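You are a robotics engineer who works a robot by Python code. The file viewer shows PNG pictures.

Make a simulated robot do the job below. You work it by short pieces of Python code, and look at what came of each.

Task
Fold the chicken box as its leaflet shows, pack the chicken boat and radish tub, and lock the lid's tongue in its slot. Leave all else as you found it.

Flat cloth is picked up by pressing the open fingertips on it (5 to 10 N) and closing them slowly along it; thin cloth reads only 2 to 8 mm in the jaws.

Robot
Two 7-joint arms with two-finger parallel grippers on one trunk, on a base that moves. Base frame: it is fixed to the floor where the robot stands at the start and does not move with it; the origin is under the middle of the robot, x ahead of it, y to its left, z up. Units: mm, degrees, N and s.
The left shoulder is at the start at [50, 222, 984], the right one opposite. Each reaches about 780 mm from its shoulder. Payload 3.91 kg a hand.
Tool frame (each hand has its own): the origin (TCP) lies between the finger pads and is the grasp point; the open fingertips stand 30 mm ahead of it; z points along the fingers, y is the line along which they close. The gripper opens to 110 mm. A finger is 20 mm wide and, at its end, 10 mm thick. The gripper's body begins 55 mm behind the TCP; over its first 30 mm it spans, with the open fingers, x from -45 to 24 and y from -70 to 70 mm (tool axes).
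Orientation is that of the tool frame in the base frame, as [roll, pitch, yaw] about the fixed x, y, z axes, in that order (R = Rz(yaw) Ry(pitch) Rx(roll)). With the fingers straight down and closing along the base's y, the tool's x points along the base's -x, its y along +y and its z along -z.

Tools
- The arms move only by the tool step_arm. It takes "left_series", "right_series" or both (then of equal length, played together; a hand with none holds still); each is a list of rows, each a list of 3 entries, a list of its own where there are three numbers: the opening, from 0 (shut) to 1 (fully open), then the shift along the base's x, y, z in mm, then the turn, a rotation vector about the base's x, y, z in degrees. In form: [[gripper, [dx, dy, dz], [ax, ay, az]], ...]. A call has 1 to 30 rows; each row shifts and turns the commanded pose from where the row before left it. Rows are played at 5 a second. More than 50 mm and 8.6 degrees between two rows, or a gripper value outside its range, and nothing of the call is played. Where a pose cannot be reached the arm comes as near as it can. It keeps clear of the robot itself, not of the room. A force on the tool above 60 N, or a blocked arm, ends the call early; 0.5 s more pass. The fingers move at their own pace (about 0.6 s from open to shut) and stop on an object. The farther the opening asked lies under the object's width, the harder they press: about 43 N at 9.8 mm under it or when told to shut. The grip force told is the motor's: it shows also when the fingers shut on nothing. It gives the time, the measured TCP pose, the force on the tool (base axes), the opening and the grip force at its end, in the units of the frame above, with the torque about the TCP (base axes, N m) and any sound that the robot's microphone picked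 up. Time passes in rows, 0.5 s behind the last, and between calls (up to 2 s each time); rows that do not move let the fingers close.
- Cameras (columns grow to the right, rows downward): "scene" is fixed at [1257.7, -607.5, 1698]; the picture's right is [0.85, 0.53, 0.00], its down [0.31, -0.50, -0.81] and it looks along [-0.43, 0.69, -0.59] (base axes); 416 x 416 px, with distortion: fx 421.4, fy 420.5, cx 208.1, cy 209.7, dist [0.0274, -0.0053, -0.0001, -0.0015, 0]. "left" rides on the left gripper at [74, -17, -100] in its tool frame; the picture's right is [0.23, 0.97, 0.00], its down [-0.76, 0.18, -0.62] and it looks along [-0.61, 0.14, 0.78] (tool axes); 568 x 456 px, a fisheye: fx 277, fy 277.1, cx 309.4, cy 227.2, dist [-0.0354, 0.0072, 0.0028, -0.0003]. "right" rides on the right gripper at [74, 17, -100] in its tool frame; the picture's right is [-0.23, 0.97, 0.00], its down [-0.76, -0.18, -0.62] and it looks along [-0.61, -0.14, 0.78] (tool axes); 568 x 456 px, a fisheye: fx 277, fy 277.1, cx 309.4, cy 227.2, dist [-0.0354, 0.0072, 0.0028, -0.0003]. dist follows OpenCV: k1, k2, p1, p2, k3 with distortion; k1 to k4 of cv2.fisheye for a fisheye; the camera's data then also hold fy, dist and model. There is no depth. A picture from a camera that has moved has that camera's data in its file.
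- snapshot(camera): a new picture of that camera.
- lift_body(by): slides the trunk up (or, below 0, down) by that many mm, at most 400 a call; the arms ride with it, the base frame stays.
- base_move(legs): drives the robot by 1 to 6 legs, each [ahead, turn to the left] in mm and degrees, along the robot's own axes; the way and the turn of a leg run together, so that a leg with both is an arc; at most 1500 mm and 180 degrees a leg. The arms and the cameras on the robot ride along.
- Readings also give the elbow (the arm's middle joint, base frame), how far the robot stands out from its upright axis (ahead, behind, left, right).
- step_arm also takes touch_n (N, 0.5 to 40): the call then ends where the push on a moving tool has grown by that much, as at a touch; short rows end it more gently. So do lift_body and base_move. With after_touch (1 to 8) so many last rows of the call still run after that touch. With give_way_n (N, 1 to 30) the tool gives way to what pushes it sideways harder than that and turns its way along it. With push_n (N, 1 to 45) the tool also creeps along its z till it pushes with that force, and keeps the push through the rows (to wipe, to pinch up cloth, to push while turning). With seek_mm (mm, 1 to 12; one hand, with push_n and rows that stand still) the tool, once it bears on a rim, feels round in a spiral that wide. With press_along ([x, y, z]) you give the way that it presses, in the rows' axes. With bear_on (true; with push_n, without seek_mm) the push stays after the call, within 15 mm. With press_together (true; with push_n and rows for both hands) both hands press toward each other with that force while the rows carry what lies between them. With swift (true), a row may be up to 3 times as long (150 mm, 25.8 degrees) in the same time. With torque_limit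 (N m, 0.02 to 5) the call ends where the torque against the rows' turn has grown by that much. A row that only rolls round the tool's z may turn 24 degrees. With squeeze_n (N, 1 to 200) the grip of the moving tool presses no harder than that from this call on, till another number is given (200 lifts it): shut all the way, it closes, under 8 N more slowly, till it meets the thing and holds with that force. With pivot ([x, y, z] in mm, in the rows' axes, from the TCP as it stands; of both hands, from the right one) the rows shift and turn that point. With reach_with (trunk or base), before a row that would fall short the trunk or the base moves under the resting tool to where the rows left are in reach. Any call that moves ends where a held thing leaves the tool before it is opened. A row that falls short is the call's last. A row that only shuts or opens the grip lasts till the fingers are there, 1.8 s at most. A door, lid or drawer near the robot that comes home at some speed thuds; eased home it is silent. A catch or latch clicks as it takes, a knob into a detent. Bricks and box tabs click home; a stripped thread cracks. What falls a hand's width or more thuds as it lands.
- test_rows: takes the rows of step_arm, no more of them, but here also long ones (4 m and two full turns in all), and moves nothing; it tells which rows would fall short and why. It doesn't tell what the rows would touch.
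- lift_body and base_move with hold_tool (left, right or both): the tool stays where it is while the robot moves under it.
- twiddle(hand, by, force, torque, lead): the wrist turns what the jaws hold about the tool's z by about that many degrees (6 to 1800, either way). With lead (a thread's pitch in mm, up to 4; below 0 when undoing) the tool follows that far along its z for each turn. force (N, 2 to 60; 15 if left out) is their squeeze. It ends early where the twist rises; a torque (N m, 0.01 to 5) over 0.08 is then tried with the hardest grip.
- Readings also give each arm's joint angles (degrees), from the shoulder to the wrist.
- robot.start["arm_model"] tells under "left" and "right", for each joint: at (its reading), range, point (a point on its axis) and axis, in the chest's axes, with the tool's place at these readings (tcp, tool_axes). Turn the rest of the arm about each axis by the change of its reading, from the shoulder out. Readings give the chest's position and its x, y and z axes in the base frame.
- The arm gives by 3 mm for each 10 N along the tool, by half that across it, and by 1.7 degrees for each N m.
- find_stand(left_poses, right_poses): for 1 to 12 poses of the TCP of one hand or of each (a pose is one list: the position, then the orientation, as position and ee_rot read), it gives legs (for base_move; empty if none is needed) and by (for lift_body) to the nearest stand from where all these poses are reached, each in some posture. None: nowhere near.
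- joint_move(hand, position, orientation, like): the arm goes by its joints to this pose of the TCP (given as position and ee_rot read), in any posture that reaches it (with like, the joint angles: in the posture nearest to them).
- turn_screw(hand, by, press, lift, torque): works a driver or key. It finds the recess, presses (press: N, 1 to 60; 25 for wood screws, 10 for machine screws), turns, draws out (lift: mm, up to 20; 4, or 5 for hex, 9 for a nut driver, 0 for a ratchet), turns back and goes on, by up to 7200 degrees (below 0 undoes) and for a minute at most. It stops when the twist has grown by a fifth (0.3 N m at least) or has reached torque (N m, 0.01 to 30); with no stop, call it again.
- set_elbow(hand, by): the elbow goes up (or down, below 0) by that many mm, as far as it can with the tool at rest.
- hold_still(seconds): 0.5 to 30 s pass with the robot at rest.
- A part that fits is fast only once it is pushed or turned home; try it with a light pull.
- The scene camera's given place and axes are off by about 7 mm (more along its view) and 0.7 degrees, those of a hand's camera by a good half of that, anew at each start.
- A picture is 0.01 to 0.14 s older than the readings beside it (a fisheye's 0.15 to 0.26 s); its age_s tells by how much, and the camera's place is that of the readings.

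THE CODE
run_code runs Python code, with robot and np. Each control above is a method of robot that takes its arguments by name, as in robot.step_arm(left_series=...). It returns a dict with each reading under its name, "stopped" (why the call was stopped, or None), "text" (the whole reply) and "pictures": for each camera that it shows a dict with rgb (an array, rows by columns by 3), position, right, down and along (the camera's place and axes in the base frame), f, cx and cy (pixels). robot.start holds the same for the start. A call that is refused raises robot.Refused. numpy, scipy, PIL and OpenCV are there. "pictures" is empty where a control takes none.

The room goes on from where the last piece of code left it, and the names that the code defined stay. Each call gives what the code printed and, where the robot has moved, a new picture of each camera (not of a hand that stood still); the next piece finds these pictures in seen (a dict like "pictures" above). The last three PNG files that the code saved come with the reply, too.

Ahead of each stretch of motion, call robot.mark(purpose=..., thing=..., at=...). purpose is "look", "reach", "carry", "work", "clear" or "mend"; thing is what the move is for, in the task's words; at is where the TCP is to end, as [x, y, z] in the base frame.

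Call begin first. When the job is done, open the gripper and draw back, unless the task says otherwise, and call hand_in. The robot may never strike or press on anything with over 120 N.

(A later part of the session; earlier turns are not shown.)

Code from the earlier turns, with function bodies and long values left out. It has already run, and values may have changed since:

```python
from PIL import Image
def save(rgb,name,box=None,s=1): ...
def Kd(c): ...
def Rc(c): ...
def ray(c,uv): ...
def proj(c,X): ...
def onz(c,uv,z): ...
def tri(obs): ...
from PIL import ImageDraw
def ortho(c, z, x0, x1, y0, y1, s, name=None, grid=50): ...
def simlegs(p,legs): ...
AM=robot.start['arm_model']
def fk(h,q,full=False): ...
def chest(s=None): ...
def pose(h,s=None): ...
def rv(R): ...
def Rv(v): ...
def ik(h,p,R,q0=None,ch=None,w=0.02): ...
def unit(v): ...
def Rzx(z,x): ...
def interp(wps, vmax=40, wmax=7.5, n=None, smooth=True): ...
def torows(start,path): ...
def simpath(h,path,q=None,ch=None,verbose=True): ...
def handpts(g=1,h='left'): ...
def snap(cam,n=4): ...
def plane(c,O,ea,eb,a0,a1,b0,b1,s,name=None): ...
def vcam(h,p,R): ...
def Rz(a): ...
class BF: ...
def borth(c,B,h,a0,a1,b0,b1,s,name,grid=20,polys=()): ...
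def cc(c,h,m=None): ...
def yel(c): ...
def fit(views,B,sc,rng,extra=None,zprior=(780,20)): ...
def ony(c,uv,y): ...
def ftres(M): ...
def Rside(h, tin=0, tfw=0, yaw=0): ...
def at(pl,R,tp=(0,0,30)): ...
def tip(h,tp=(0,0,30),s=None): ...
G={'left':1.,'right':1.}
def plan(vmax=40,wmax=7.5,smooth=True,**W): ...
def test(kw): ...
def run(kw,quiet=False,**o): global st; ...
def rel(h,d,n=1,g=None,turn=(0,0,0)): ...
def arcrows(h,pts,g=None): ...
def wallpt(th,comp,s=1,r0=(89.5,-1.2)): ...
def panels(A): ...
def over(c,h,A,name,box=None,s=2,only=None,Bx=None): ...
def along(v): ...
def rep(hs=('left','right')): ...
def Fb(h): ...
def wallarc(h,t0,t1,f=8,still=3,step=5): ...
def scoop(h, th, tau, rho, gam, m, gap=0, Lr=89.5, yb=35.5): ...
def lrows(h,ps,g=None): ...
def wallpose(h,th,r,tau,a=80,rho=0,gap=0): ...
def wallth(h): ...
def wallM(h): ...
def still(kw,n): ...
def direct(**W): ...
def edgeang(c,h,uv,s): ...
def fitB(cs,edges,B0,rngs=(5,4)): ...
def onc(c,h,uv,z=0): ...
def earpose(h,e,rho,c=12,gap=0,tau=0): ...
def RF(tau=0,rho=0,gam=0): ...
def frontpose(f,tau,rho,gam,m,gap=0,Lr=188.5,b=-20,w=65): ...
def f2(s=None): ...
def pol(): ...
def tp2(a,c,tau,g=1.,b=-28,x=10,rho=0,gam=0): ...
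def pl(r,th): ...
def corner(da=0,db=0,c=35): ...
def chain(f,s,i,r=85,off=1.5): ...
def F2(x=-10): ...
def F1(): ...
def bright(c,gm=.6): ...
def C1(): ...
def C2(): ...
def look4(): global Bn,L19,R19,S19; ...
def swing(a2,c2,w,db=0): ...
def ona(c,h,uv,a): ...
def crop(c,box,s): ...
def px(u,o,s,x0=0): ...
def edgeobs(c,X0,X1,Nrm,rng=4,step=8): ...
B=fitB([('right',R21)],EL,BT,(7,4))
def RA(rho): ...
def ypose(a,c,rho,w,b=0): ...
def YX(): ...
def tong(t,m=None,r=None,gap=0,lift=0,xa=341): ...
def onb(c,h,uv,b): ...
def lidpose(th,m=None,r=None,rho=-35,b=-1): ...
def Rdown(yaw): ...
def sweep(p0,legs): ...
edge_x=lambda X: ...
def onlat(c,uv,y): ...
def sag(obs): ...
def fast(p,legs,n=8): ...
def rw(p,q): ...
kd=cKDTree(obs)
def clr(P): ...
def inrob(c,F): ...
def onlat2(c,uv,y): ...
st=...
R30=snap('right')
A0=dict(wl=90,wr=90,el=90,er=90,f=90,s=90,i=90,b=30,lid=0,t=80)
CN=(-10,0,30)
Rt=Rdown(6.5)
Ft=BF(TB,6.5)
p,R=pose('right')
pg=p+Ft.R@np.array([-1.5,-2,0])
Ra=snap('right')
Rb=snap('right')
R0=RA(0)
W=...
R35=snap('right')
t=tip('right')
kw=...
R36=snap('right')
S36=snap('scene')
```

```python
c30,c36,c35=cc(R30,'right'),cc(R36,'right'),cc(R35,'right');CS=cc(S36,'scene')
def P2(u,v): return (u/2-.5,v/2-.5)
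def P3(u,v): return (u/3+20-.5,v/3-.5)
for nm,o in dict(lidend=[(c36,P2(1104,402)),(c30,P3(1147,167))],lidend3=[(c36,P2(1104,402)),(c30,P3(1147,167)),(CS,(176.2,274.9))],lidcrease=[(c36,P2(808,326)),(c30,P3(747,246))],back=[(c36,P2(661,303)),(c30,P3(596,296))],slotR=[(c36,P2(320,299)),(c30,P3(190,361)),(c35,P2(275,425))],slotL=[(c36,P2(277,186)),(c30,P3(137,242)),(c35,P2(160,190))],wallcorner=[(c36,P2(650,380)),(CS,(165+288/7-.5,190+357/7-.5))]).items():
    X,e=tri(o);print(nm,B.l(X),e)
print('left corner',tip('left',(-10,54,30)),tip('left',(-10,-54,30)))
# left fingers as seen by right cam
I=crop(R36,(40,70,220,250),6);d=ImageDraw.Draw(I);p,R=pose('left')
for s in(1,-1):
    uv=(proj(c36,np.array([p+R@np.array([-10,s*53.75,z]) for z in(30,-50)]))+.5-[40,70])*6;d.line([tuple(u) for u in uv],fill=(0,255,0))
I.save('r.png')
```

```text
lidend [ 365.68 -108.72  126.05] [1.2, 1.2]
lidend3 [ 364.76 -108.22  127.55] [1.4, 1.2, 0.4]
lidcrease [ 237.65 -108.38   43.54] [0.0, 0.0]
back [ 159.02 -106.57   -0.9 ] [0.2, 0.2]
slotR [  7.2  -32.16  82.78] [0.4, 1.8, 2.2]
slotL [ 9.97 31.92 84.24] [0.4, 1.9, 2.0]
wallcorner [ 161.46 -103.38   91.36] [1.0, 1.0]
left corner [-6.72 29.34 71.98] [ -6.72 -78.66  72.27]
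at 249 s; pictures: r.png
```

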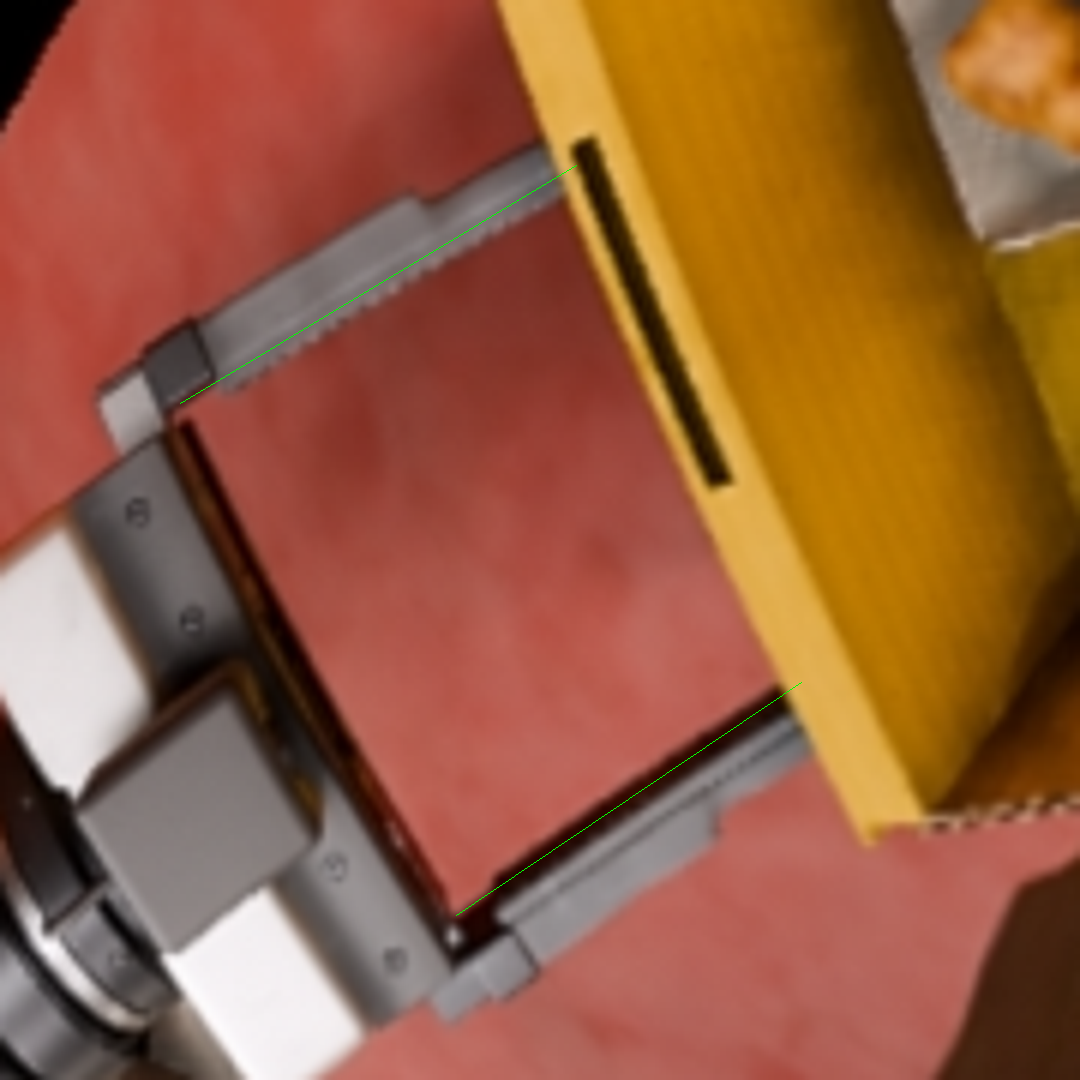

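```python
H1=np.array([159.5,-1.5]);u=lambda t:np.array([np.cos(np.radians(t)),np.sin(np.radians(t))])
def Yc(th,ph,l=136): return H1+90*u(th)+l*u(th+ph)+1.5*u(th+ph-90)
bY=-48
W=[ypose(345,164,-44,80,bY),ypose(384,145,-50,80,bY),ypose(380,123,-50,80,bY),ypose(359,107.5,-50,80,bY)]
robot.mark(purpose='reach',thing="box lid",at=W[-1][0].round(1).tolist())
pl_,Rl_=pose('left')
kw,pa=plan(vmax=22,wmax=7,right=W,left=[(pl_+B.R@np.array([4.5,0,1.5]),Rl_,G['left'])])
print(len(kw['right_series']),test(kw))
for p,R,g in pa['right']: print(B.l(p+R@np.array([0,g*55,30])))
q=simpath('right',pa['right'],verbose=False)[-1][0]
fut=[ypose(*Yc(th,3.5),np.interp(th,[36,88],[-50,-15]),80,bY) for th in range(36,90,13)]+[ypose(*Yc(90,ph),np.interp(ph,[0,90],[-15,0]),np.interp(ph,[30,90],[80,110]),bY) for ph in range(15,91,15)]
simpath('right',fut,q);
```

```text
12 every row is in reach
[224.3  -50.8  163.87]
[244.01 -50.08 166.35]
[263.2  -49.48 167.51]
[281.87 -48.99 167.64]
[300.09 -48.6  167.02]
[317.88 -48.3  165.95]
[335.28 -48.09 164.69]
[354.2  -47.95 162.86]
[377.01 -47.97 154.46]
[383.74 -48.   141.09]
[378.26 -48.   119.82]
[359.  -48.  107.5]
0 [801.75  69.21 970.05] [  69.7    31.83  -57.95   75.38  115.55  -89.62 -160.03] 0.0 0.0
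1 [ 793.37  111.63 1005.71] [  76.84   27.88  -60.94   81.44  110.72  -89.64 -147.88] 0.0 0.0
2 [ 783.62  161.01 1031.27] [  83.97   20.75  -64.59   83.56  106.4   -90.99 -137.18] 0.0 0.0
3 [ 772.96  215.02 1045.35] [  90.39   11.06  -68.64   81.77  102.85  -93.04 -128.63] 0.0 0.0
4 [ 761.89  271.08 1047.15] [  95.65   -0.61  -72.85   76.02   99.98  -95.41 -122.8 ] 0.0 0.0
5 [ 754.81  306.9  1041.58] [  97.04   -7.39  -74.62   71.62   98.82  -95.2  -120.76] 0.0 0.0
6 [ 748.12  340.82 1026.9 ] [  97.5   -14.16  -76.98   66.64   97.39  -94.44 -119.58] 0.0 0.0
7 [ 741.59  373.87 1004.56] [  96.99  -21.32  -79.75   60.49   95.64  -93.36 -119.26] 0.0 0.0
8 [736.33 400.52 975.2 ] [ 100.41  -23.    -89.95   61.63  102.44  -83.49 -117.55] 8.4 3.1
9 [732.62 419.3  940.73] [  94.19  -23.    -89.98   64.88   94.72  -81.   -114.33] 19.0 6.9
10 [730.66 429.23 903.38] [  86.9   -23.    -89.98   66.38   86.22  -80.41 -112.81] 26.4 9.6
at 249 s; pictures: scene
```

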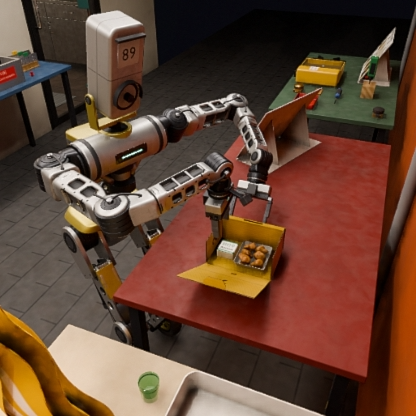

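```python
cp,cR=chest()
print(np.array(AM['right']['range']).T)
for hd in(2,8,14):
    ch=(cp,Rz(hd))
    q=ik('right',*pose('right'),None,ch)[0]
    o=simpath('right',pa['right']+fut,q,ch,verbose=False)
    print(hd,'max err',max(x[1] for x in o).round(1),'start',o[11][0].round(),'mid',o[14][0].round(),'end',o[-1][0].round())
    ql=ik('left',pl_,Rl_,None,ch);print('   left',ql[0].round(),round(ql[1],1),ik('left',pl_+B.R@np.array([-100,60,0]),Rl_,ql[0],ch)[0].round())
    pts=fk('left',ql[0],True)[2];print('   elbow',cp+Rz(hd)@pts[3])
```

```text
[[ -66.  -23. -147.    2. -164. -115. -172.]
 [ 170.  147.  147.  144.  164.  115.  172.]]
2 max err 0.0 start [  64.   57.  -61.   88.  124.  -81. -164.] mid [  85.   42.  -67.   99.  111.  -86. -131.] end [  90.  -19.  -93.   61.   92.  -87. -109.]
   left [ 66.  66. -78. 111. 105. -54. -47.] 0.0 [ 65.  69. -73.  90. 118. -66. -70.]
   elbow [ 505.9   733.67 1052.86]
8 max err 0.0 start [  63.   69.  -63.   94.  129.  -76. -166.] mid [  85.   52.  -67.  105.  112.  -84. -128.] end [  90.  -11.  -92.   69.   91.  -88. -103.]
   left [ 69.  56. -80. 105. 105. -56. -48.] 0.0 [ 68.  58. -75.  85. 116. -69. -70.]
   elbow [ 499.13  726.5  1043.29]
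14 max err 0.0 start [  63.   80.  -68.   99.  134.  -72. -169.] mid [  85.   62.  -67.  110.  114.  -82. -127.] end [ 91.  -2. -93.  77.  91. -87. -98.]
   left [ 71.  47. -81.  99. 106. -59. -50.] 0.0 [ 71.  48. -76.  78. 115. -71. -71.]
   elbow [ 491.44  716.43 1037.57]
at 249 s; pictures: none, as the robot has not moved
```

```python
robot.mark(purpose='reach',thing="box lid",at=W[-1][0].round(1).tolist())
st=robot.base_move(legs=[[0,18]],hold_tool='both');rep();print(st['robot x, y, heading'],st['stopped'])
pl_,Rl_=pose('left');cn=tip('left',CN);print(cn)
W=[ypose(345,166,-42,80,bY),ypose(385,147,-47,80,bY),ypose(380,123,-47,80,bY),ypose(359.5,107,-47,80,bY)]
kw,pa=plan(vmax=22,wmax=7,right=W,left=[(at([-3,cn[1],74],Rl_,CN),Rl_,G['left'])]);tx=test(kw);print(tx)
if st['stopped'] is None and tx.startswith('every'):
    run(kw);print(YX())
R37=snap('right');over(R37,'right',dict(A0,b=29.5,lid=3.5),'r.png',None,2,only=('floor','b','lid','t','s','slot'))
```

```text
left tip [-14.16 -24.63  65.71] F [-0.33 -0.65 -0.2 ] T [-0.01  0.02  0.02] w 107.5 gf 0.0
right tip [169.73 -52.02 164.59] F [-0.23 -0.16 -0.9 ] T [-0.   -0.02  0.  ] w 69.4 gf 0.0
  >> ['stops so far: 2']
[342.7, 245.2, 6.9] None
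[ -6.45 -24.58  72.08]
every row is in reach
left tip [-10.69 -24.5   68.37] F [ 0.43 -0.9   0.6 ] T [0.01 0.02 0.  ] w 107.5 gf 0.1
right tip [332.35 -48.93 136.44] F [-0.06 -0.29  0.6 ] T [ 0.02 -0.04  0.  ] w 79.5 gf 0.0
  >> ['stops so far: 2']
(array([359.36, -49.11, 107.27]), array([305.34, -48.75, 165.61]))
at 256 s; pictures: scene, right, left, r.png
```

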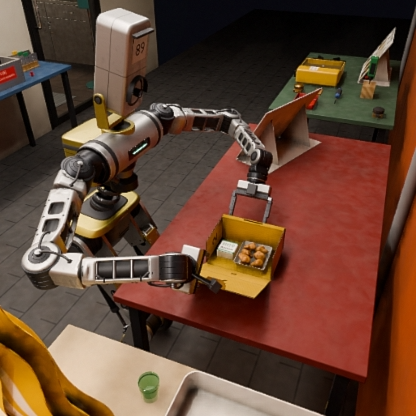

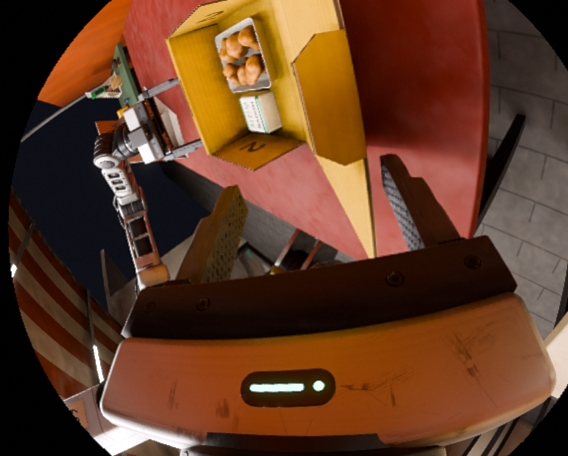

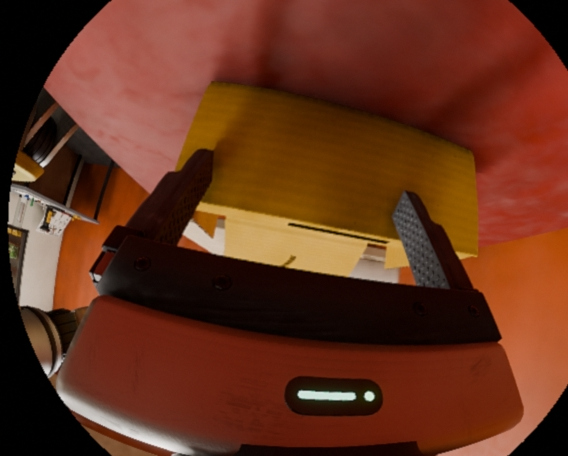

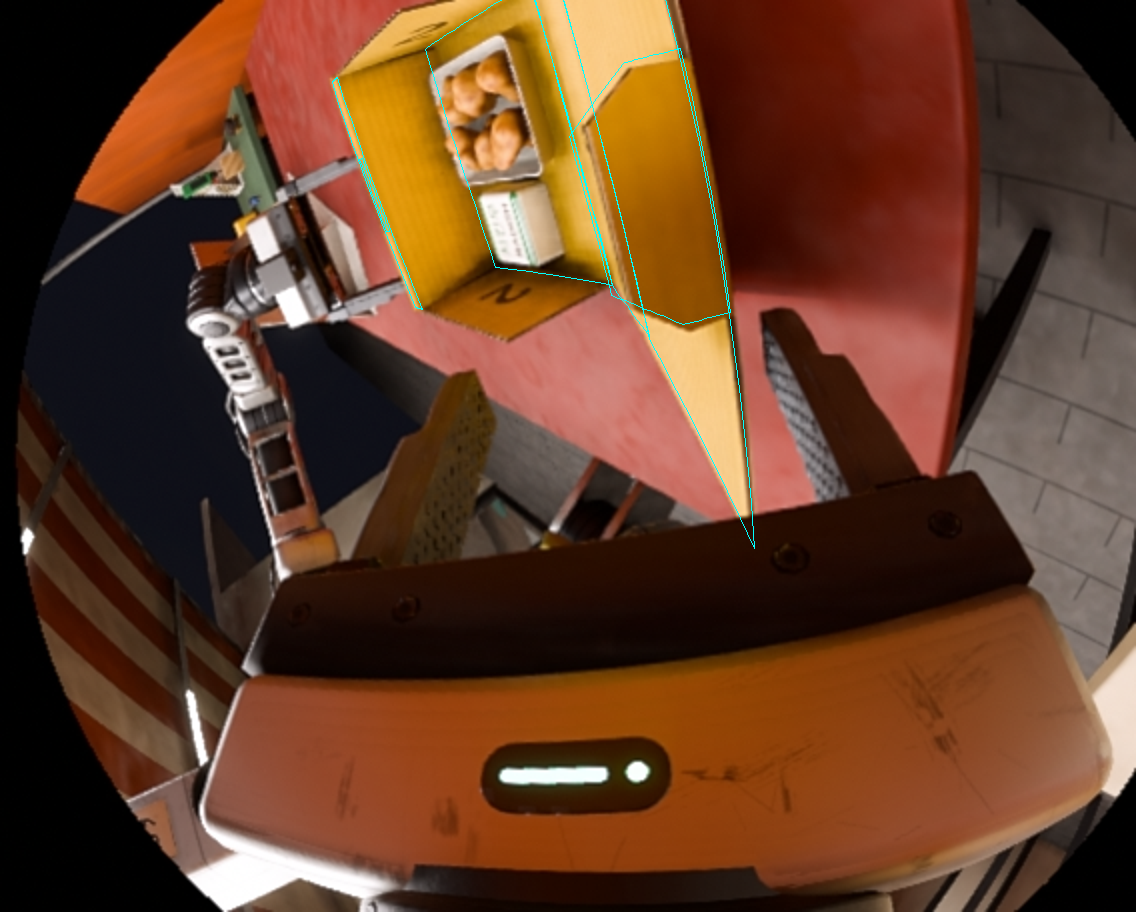

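```python
robot.mark(purpose='work',thing="box lid",at=ypose(*Yc(90,90),0,110,bY)[0].round(1).tolist())
ths=[30.5,33,36.5,41,46,51,56,61,66,71,76,80.5,84.5,88]
path=[ypose(*Yc(th,3.5,135),np.interp(th,[34,88],[-47,-15]),80,bY) for th in ths]
kw=direct(right=path);print(test(kw));run(still(kw,2));print(YX(),Yc(88,3.5,135))
R38=snap('right');over(R38,'right',dict(A0,b=88,lid=3.5,t=77),'r.png',None,2,only=('floor','b','lid','t','s','slot'))
crop(snap('scene'),(165,130,305,310),6).save('s.png')
```

```text
every row is in reach
left tip [-10.86 -25.24  68.44] F [-0.13 -0.13  0.18] T [ 0.    0.01 -0.01] w 107.5 gf 0.1
right tip [121.65 -46.29 235.39] F [0.09 0.01 0.13] T [-0.03 -0.05  0.01] w 79.7 gf 0.4
  >> ['stops so far: 2']
(array([160.22, -46.13, 225.35]), array([ 83.09, -46.44, 245.44])) [160.61 223.44]
at 259 s; pictures: scene, right, r.png, s.png
```

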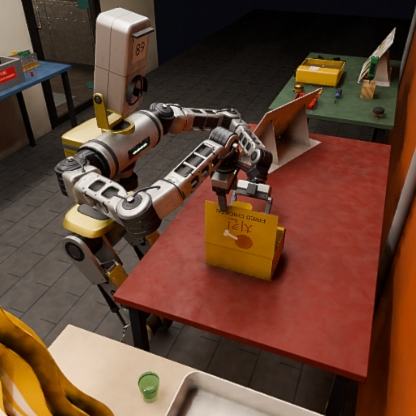

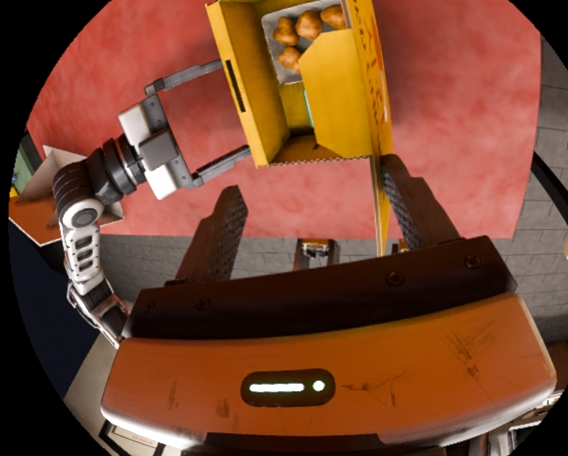

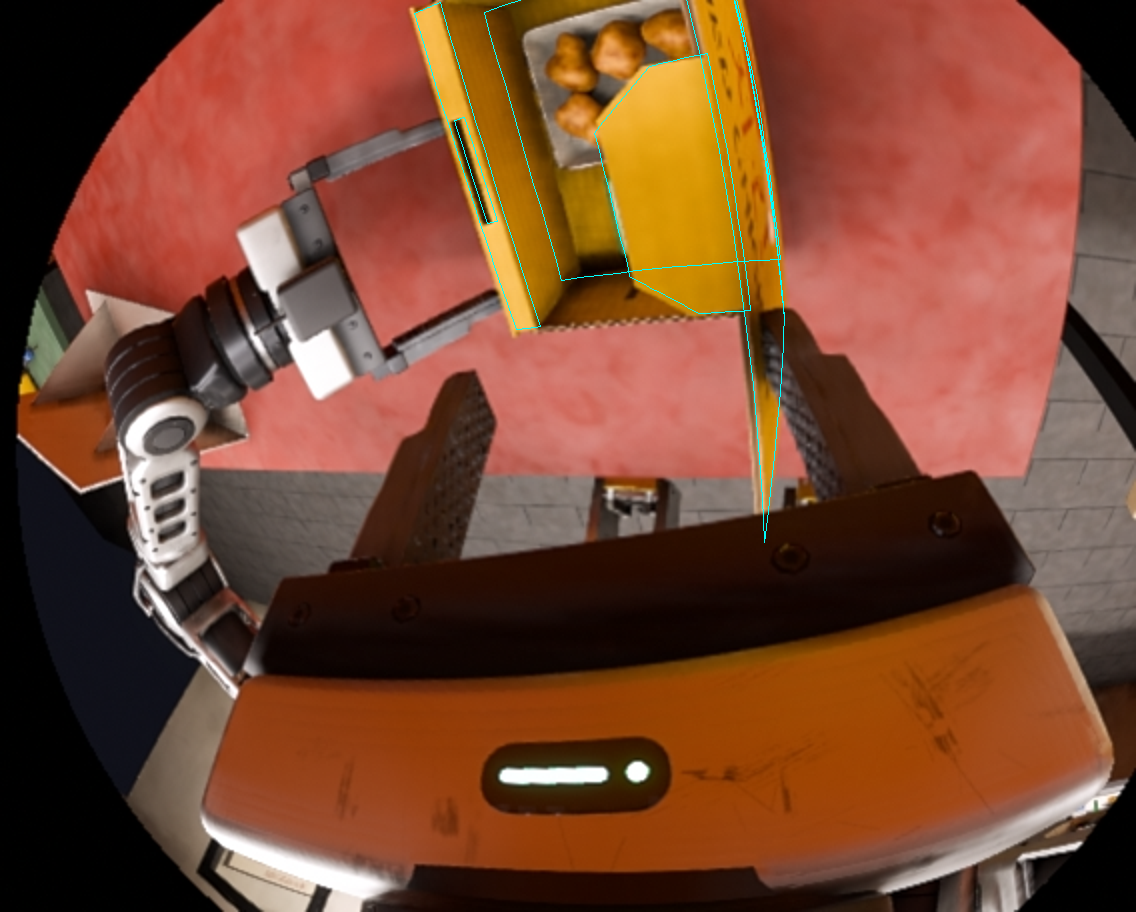

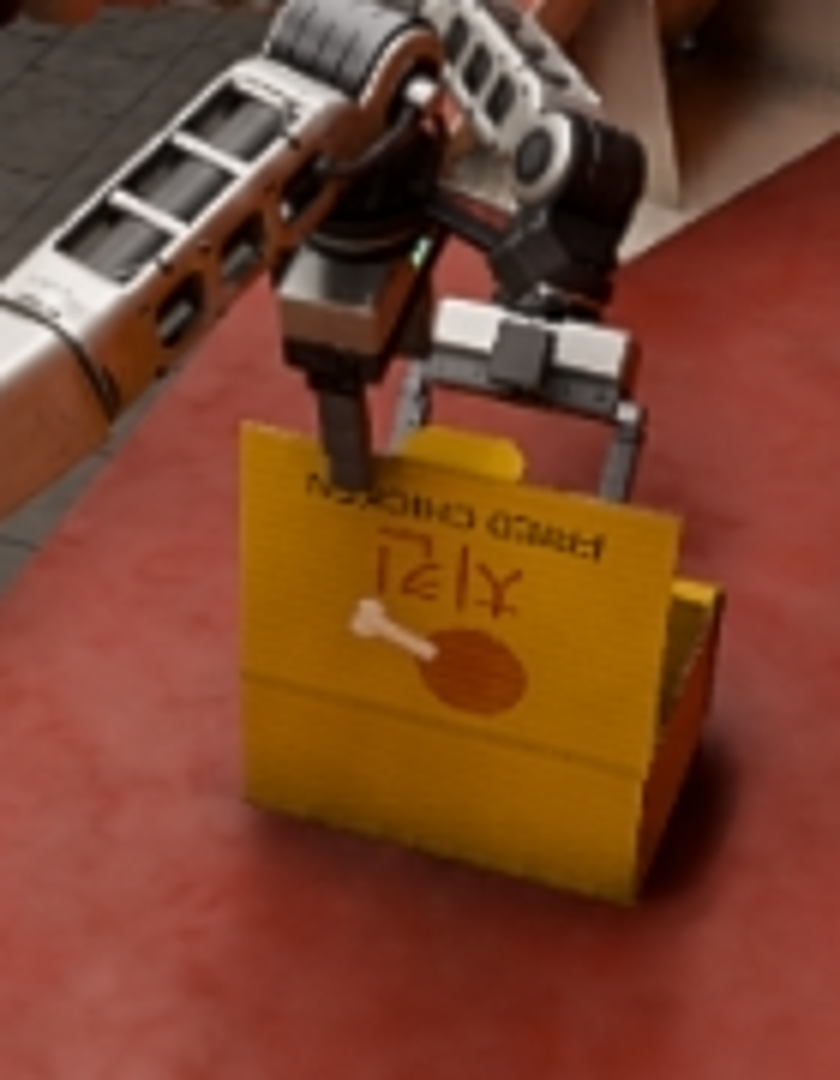

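```python
def lp(ph,th=90,l=136,w=80): return ypose(*Yc(th,ph,l),np.interp(ph,[0,90],[-15,0]),w,bY+1.5)
path=[lp(ph) for ph in(4,8,12,16,20,24,28,32)]
kw=direct(right=path);run(still(kw,2),touch_n=8);print(YX(),Yc(90,32))
R39=snap('right');over(R39,'right',dict(A0,b=90,lid=32,t=77),'r.png',None,2,only=('floor','b','lid','t','s','slot'))
crop(snap('scene'),(165,130,305,310),6).save('s.png')
```

```text
left tip [-10.94 -25.26  68.17] F [-0.48  0.32 -0.39] T [ 0.01 -0.03 -0.02] w 107.5 gf 0.1
right tip [ 50.91 -46.81 210.28] F [0.89 0.36 0.66] T [ 0.01 -0.04  0.01] w 79.7 gf 0.1
  >> ['stops so far: 2']
(array([ 90.16, -46.79, 203.36]), array([ 11.67, -46.84, 217.2 ])) [ 88.7  204.63]
at 263 s; pictures: scene, right, r.png, s.png
```

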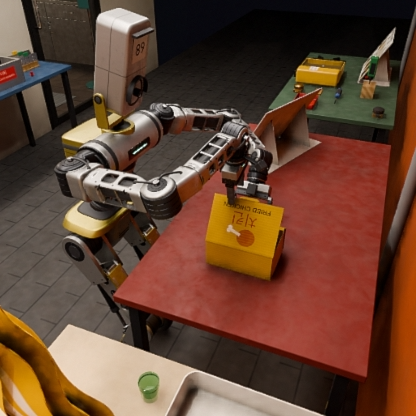

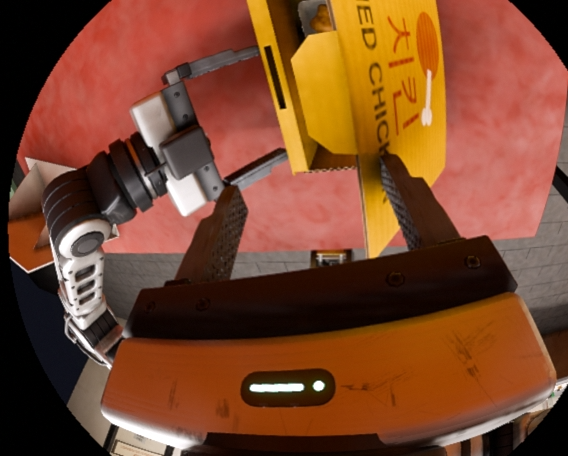

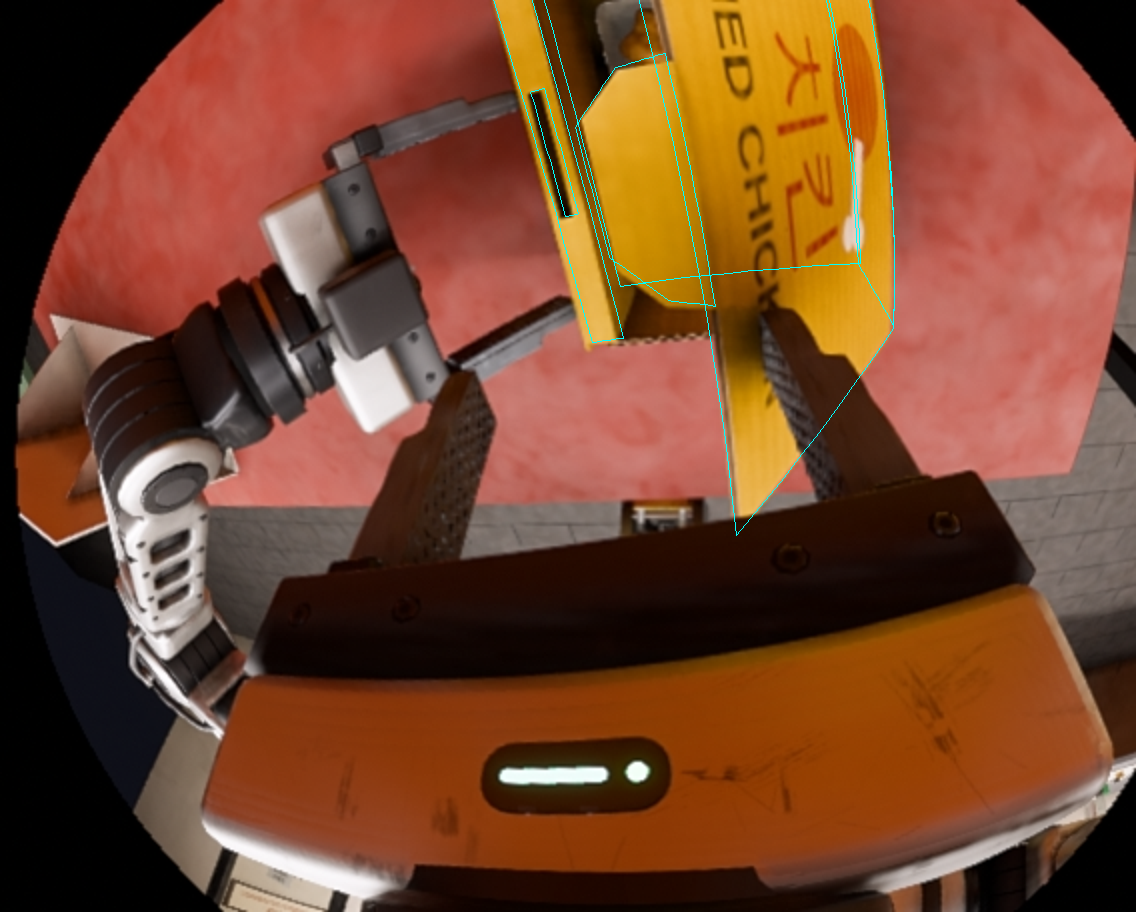

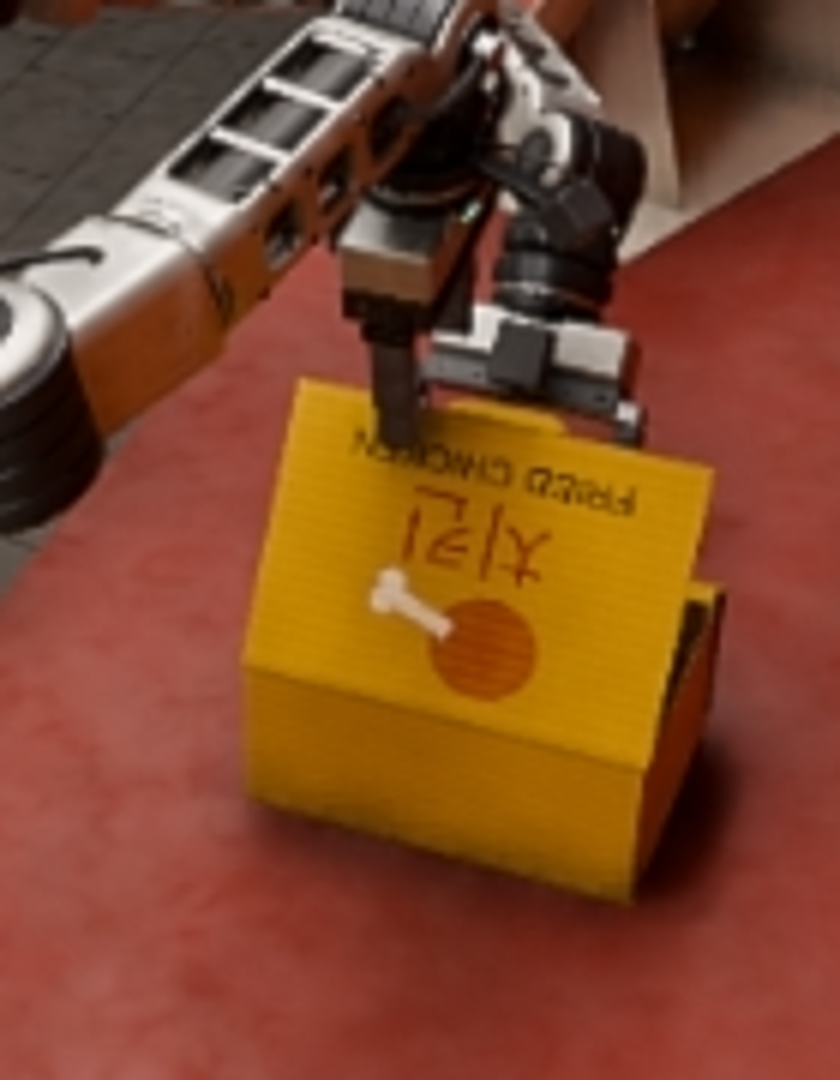

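```python
def lq(ps,th,w=100,l=136): return ypose(*Yc(th,ps-th,l),np.interp(ps,[90,168],[-15,0]),w,bY+1.5)
pss=[124,127,131,135.5,140,144.5,149,153.5,158,162,165,167.5]
path=[lq(ps,np.interp(ps,[135,166],[90,85.5]),np.interp(ps,[131,155],[80,100])) for ps in pss]
pl_,Rl_=pose('left');sl=[.1,.27,.46,.65,.82,.94,1,1,1,1,1,1]
lpth=[(pl_+B.R@np.array([-135,25,38])*s,Rl_,G['left']) for s in sl]
kw=direct(right=path,left=lpth);tx=test(kw);print(tx)
from scipy.spatial.distance import cdist
def cloud(p,R,g,h):
    o=g*55;P=[[x,s*y,z] for s in(1,-1) for y in(o,o+13) for x in(-10,10) for z in range(-55,31,10)]+[[x,y,z] for x in(-45,24) for y in range(-70,71,14) for z in range(-130,-54,15)]+[[x,y,z] for x in(-45,0,45) for y in(-45,0,45) for z in range(-230,-130,15)]+[[95,y,z] for y in(-37,0,37) for z in(-85,-130)]
    return np.array(P)@R.T+p
print([round(cdist(cloud(*a,'right'),cloud(*b,'left')).min()) for a,b in zip(path,lpth)])
q=simpath('left',lpth,verbose=False)[-1][0];cp,cR=chest();pts=np.array(fk('left',q,True)[2])@cR.T+cp;print(pts[3],pts[5],kd.query(np.linspace(pts[3],pts[5],10))[0].min())
```

```text
every row is in reach
[63, 69, 77, 87, 99, 106, 98, 85, 75, 69, 65, 63]
[ 447.2   752.74 1066.35] [ 728.5   688.18 1059.25] 146.76362582851564
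at 263 s; pictures: scene
```

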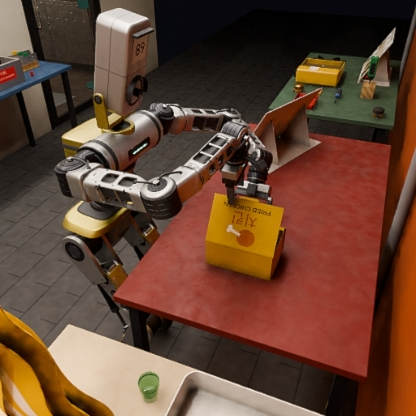

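```python
run(still(kw,2));print(YX(),Yc(85.5,82))
R40=snap('right',6);L40=snap('left',6);A1=dict(A0,b=85.5,lid=82,t=77)
over(R40,'right',A1,'r.png',(240,0,480,260),4,only=('lid','t','s','slot'))
over(R40,'right',None,'r2.png',(270,0,400,200),6)
over(L40,'left',A1,'l.png',(200,150,400,290),5,only=('f','lid','t','s','slot'))
```

```text
left tip [-145.31    0.82  107.11] F [-0.23 -0.33  0.39] T [-0.01  0.03 -0.01] w 107.5 gf 0.1
right tip [-17.37 -46.58 118.62] F [-0.33  0.46  1.08] T [ 0.03 -0.08  0.03] w 99.3 gf 0.0
  >> ['stops so far: 2']
(array([ 32.28, -46.47, 118.54]), array([-67.02, -46.69, 118.71])) [ 34.11 119.12]
at 266 s; pictures: scene, right, left, r.png, r2.png, l.png
```

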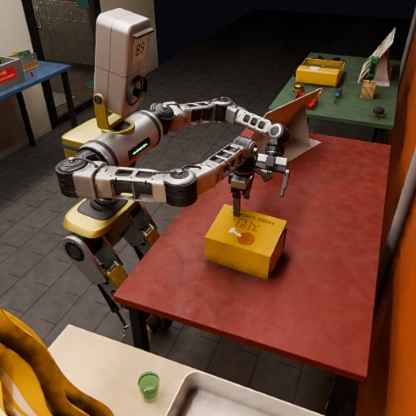

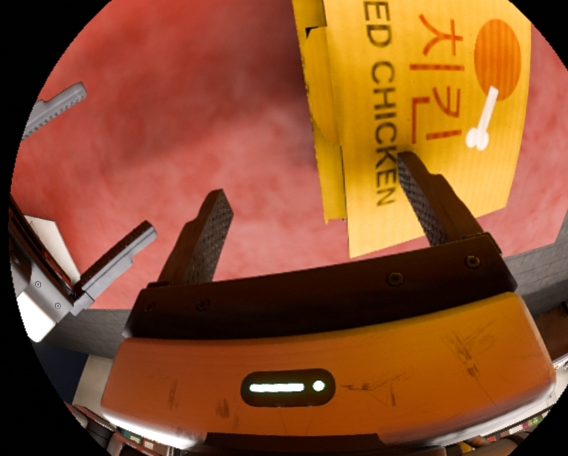

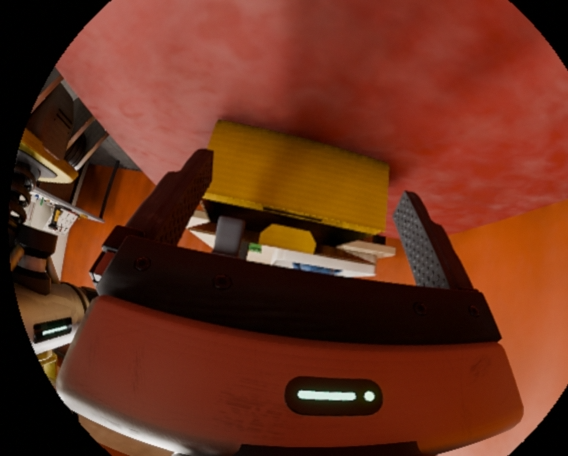

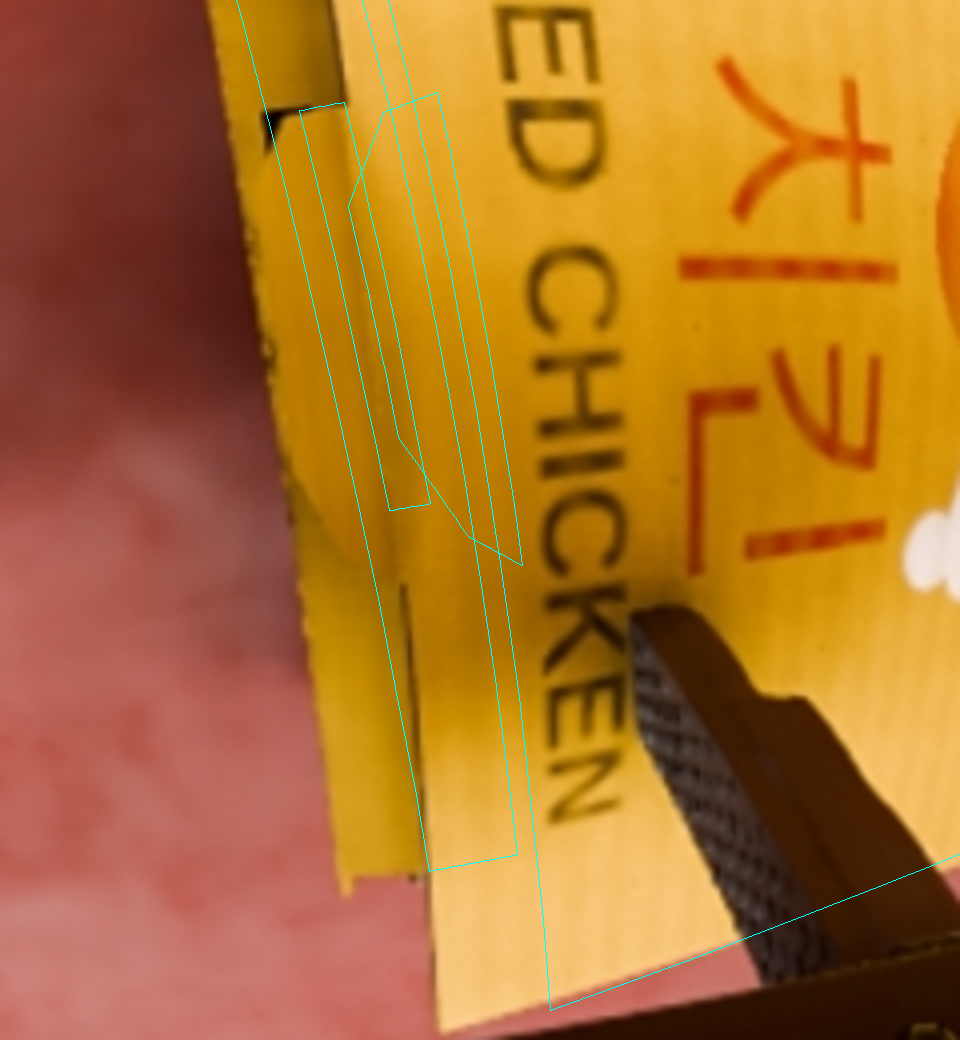

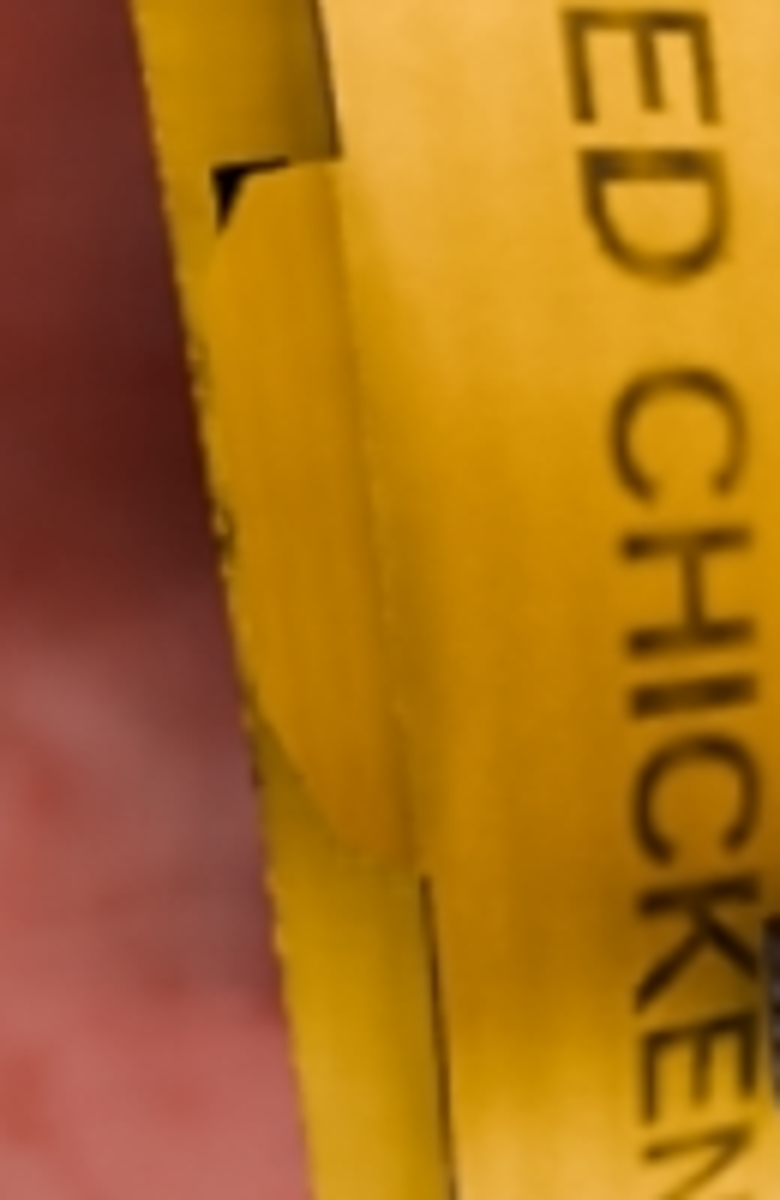

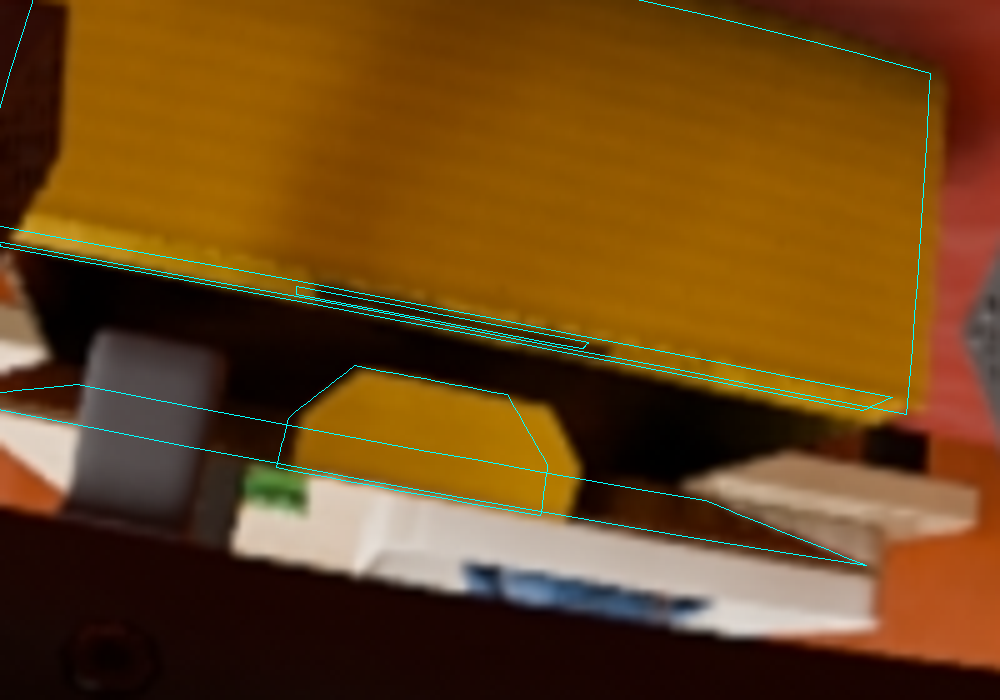

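```python
over(R40,'right',None,'r.png',(280,0,568,280),4)
over(bright(L40,.6),'left',None,'l.png',(190,110,410,270),6)
c40=cc(R40,'right');l40=cc(L40,'left')
Q4=lambda u_,v_:(u_/4+240-.5,v_/4-.5);Q6=lambda u_,v_:(u_/6+270-.5,v_/6-.5);Q5=lambda u_,v_:(u_/5+200-.5,v_/5+150-.5)
zc=lambda c,uv,h:B.l(onz(c,uv,B.O[2]+h))
print('cam',B.l(c40['position']))
for nm,uv,h in(('front edge',Q6(131,0),85),('front edge',Q6(170,235),85),('front edge',Q6(283,990),85),('front edge',Q4(337,870),85),('slot FL',Q6(212,171),86.5),('lid corner',Q4(442,1033),123),('tongue base L',Q6(341,157),123),('tongue base R',Q6(428,877),123),('crease',(507.5,206.5),90)):
    print(nm,zc(c40,uv,h))
for a,b in((Q6(195,335),Q5(550,407)),(Q6(250,700),Q5(368,372))):
    X,e=tri([(c40,a),(l40,b)]);print('tip',B.l(X),e,zc(c40,a,98))
```

```text
cam [ -0.47  23.67 249.93]
front edge [-3.94 52.48 85.  ]
front edge [-6.06 27.53 85.  ]
front edge [-13.18 -54.93  85.  ]
front edge [-16.92 -98.22  85.  ]
slot FL [-0.78 33.   86.5 ]
lid corner [  -2.54 -106.41  123.  ]
tongue base L [  8.5  30.1 123. ]
tongue base R [  3.52 -29.1  123.  ]
crease [ 142.54 -116.81   90.  ]
tip [ -6.09  21.13 101.82] [3.6, 3.6] [-5.68 17.46 98.  ]
tip [ -8.58 -15.32 102.32] [1.5, 1.5] [ -8.74 -18.04  98.  ]
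at 266 s; pictures: r.png, l.png
```

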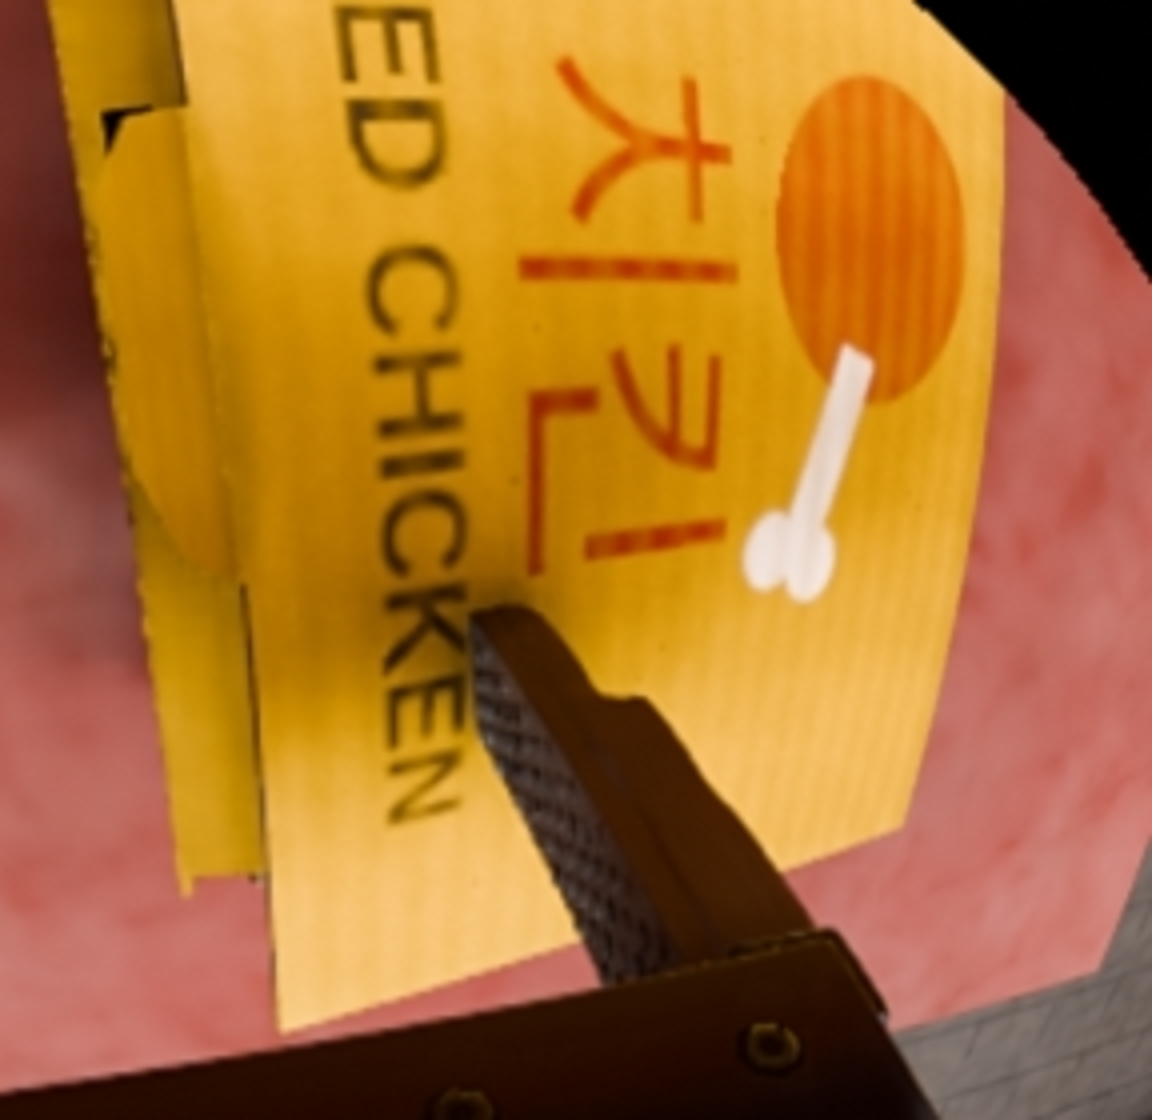

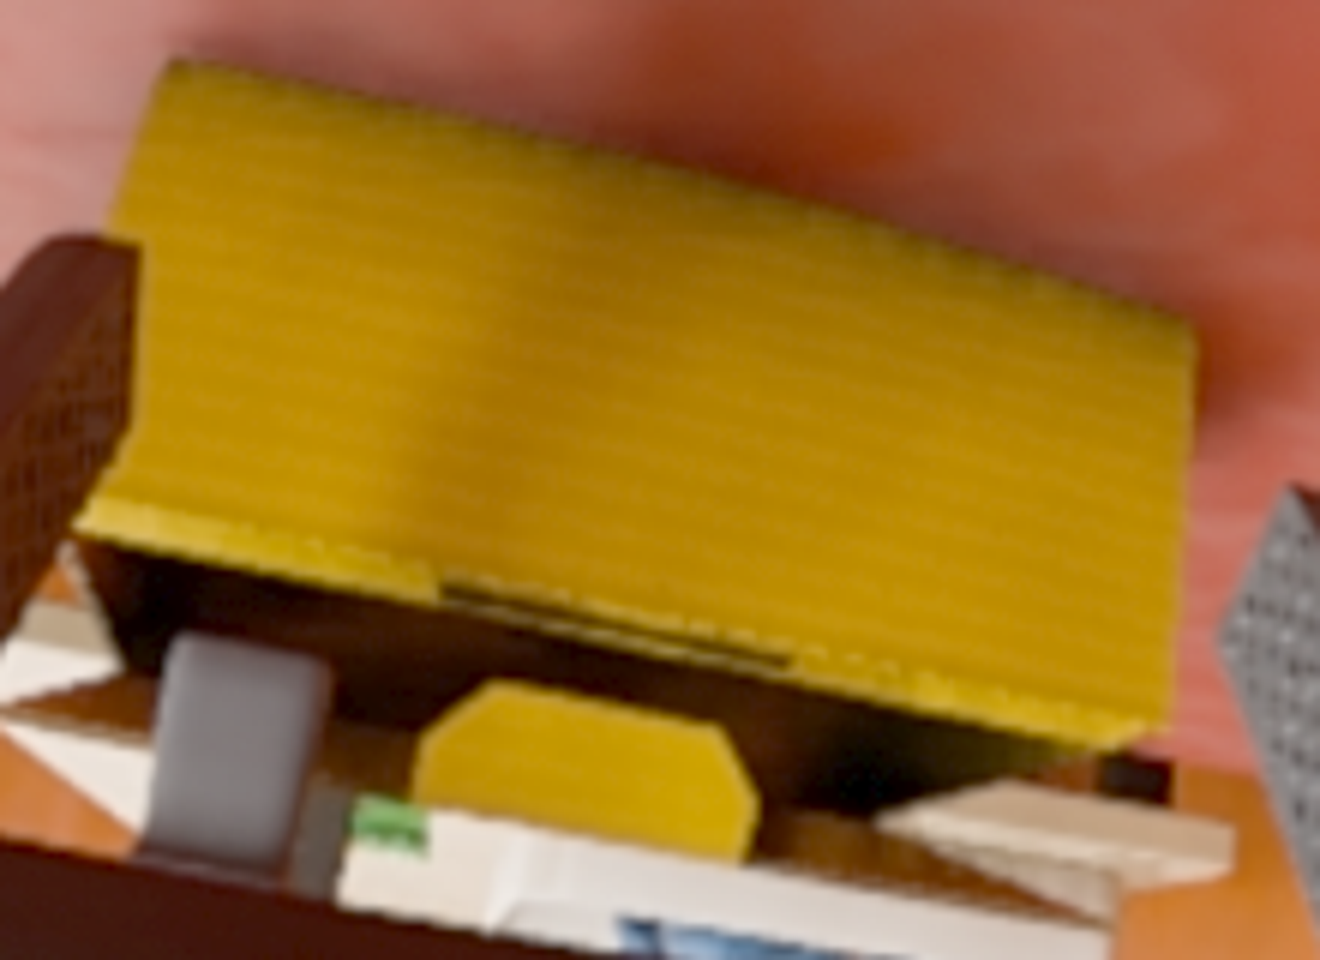

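```python
Bold=B
Bn=BF(B.O,B.psi-4.9);Bn=BF(B.w([-0.78,33,0])-Bn.R@np.array([4.5,32.5,0]),Bn.psi);B=Bn
print('Y',YX()[0],'tip',zc(c40,Q6(195,335),98),zc(c40,Q6(250,700),98),'crease',zc(c40,(506,206.5),90),'lid edge',zc(c40,Q6(428,877),123))
run(still(rel('right',[6,0,-5.5],4),3));print(YX())
R41=snap('right',6);L41=snap('left',6)
over(R41,'right',dict(A0,b=87,lid=83,t=77),'r.png',(270,0,568,280),4,only=('lid','t','s','slot'))
over(R41,'right',None,'r2.png',(270,0,400,200),6)
over(bright(L41,.6),'left',None,'l.png',(190,170,410,270),6)
```

```text
Y [ 44.22 -43.85 118.54] tip [ 0.94 16.6  98.  ] [  0.93 -19.04  98.  ] crease [ 158.21 -104.34   90.  ] lid edge [ 14.09 -29.   123.  ]
left tip [-136.85  -11.9   107.01] F [-0.22  0.09 -0.3 ] T [ 0.02 -0.01  0.01] w 107.5 gf 0.1
right tip [  0.88 -48.17 114.02] F [-0.27 -0.43  0.92] T [ 0.01 -0.07 -0.03] w 99.3 gf 0.0
  >> ['stops so far: 2']
(array([ 50.35, -43.9 , 113.94]), array([-48.58, -52.44, 114.11]))
at 268 s; pictures: scene, right, r.png, r2.png, l.png
```

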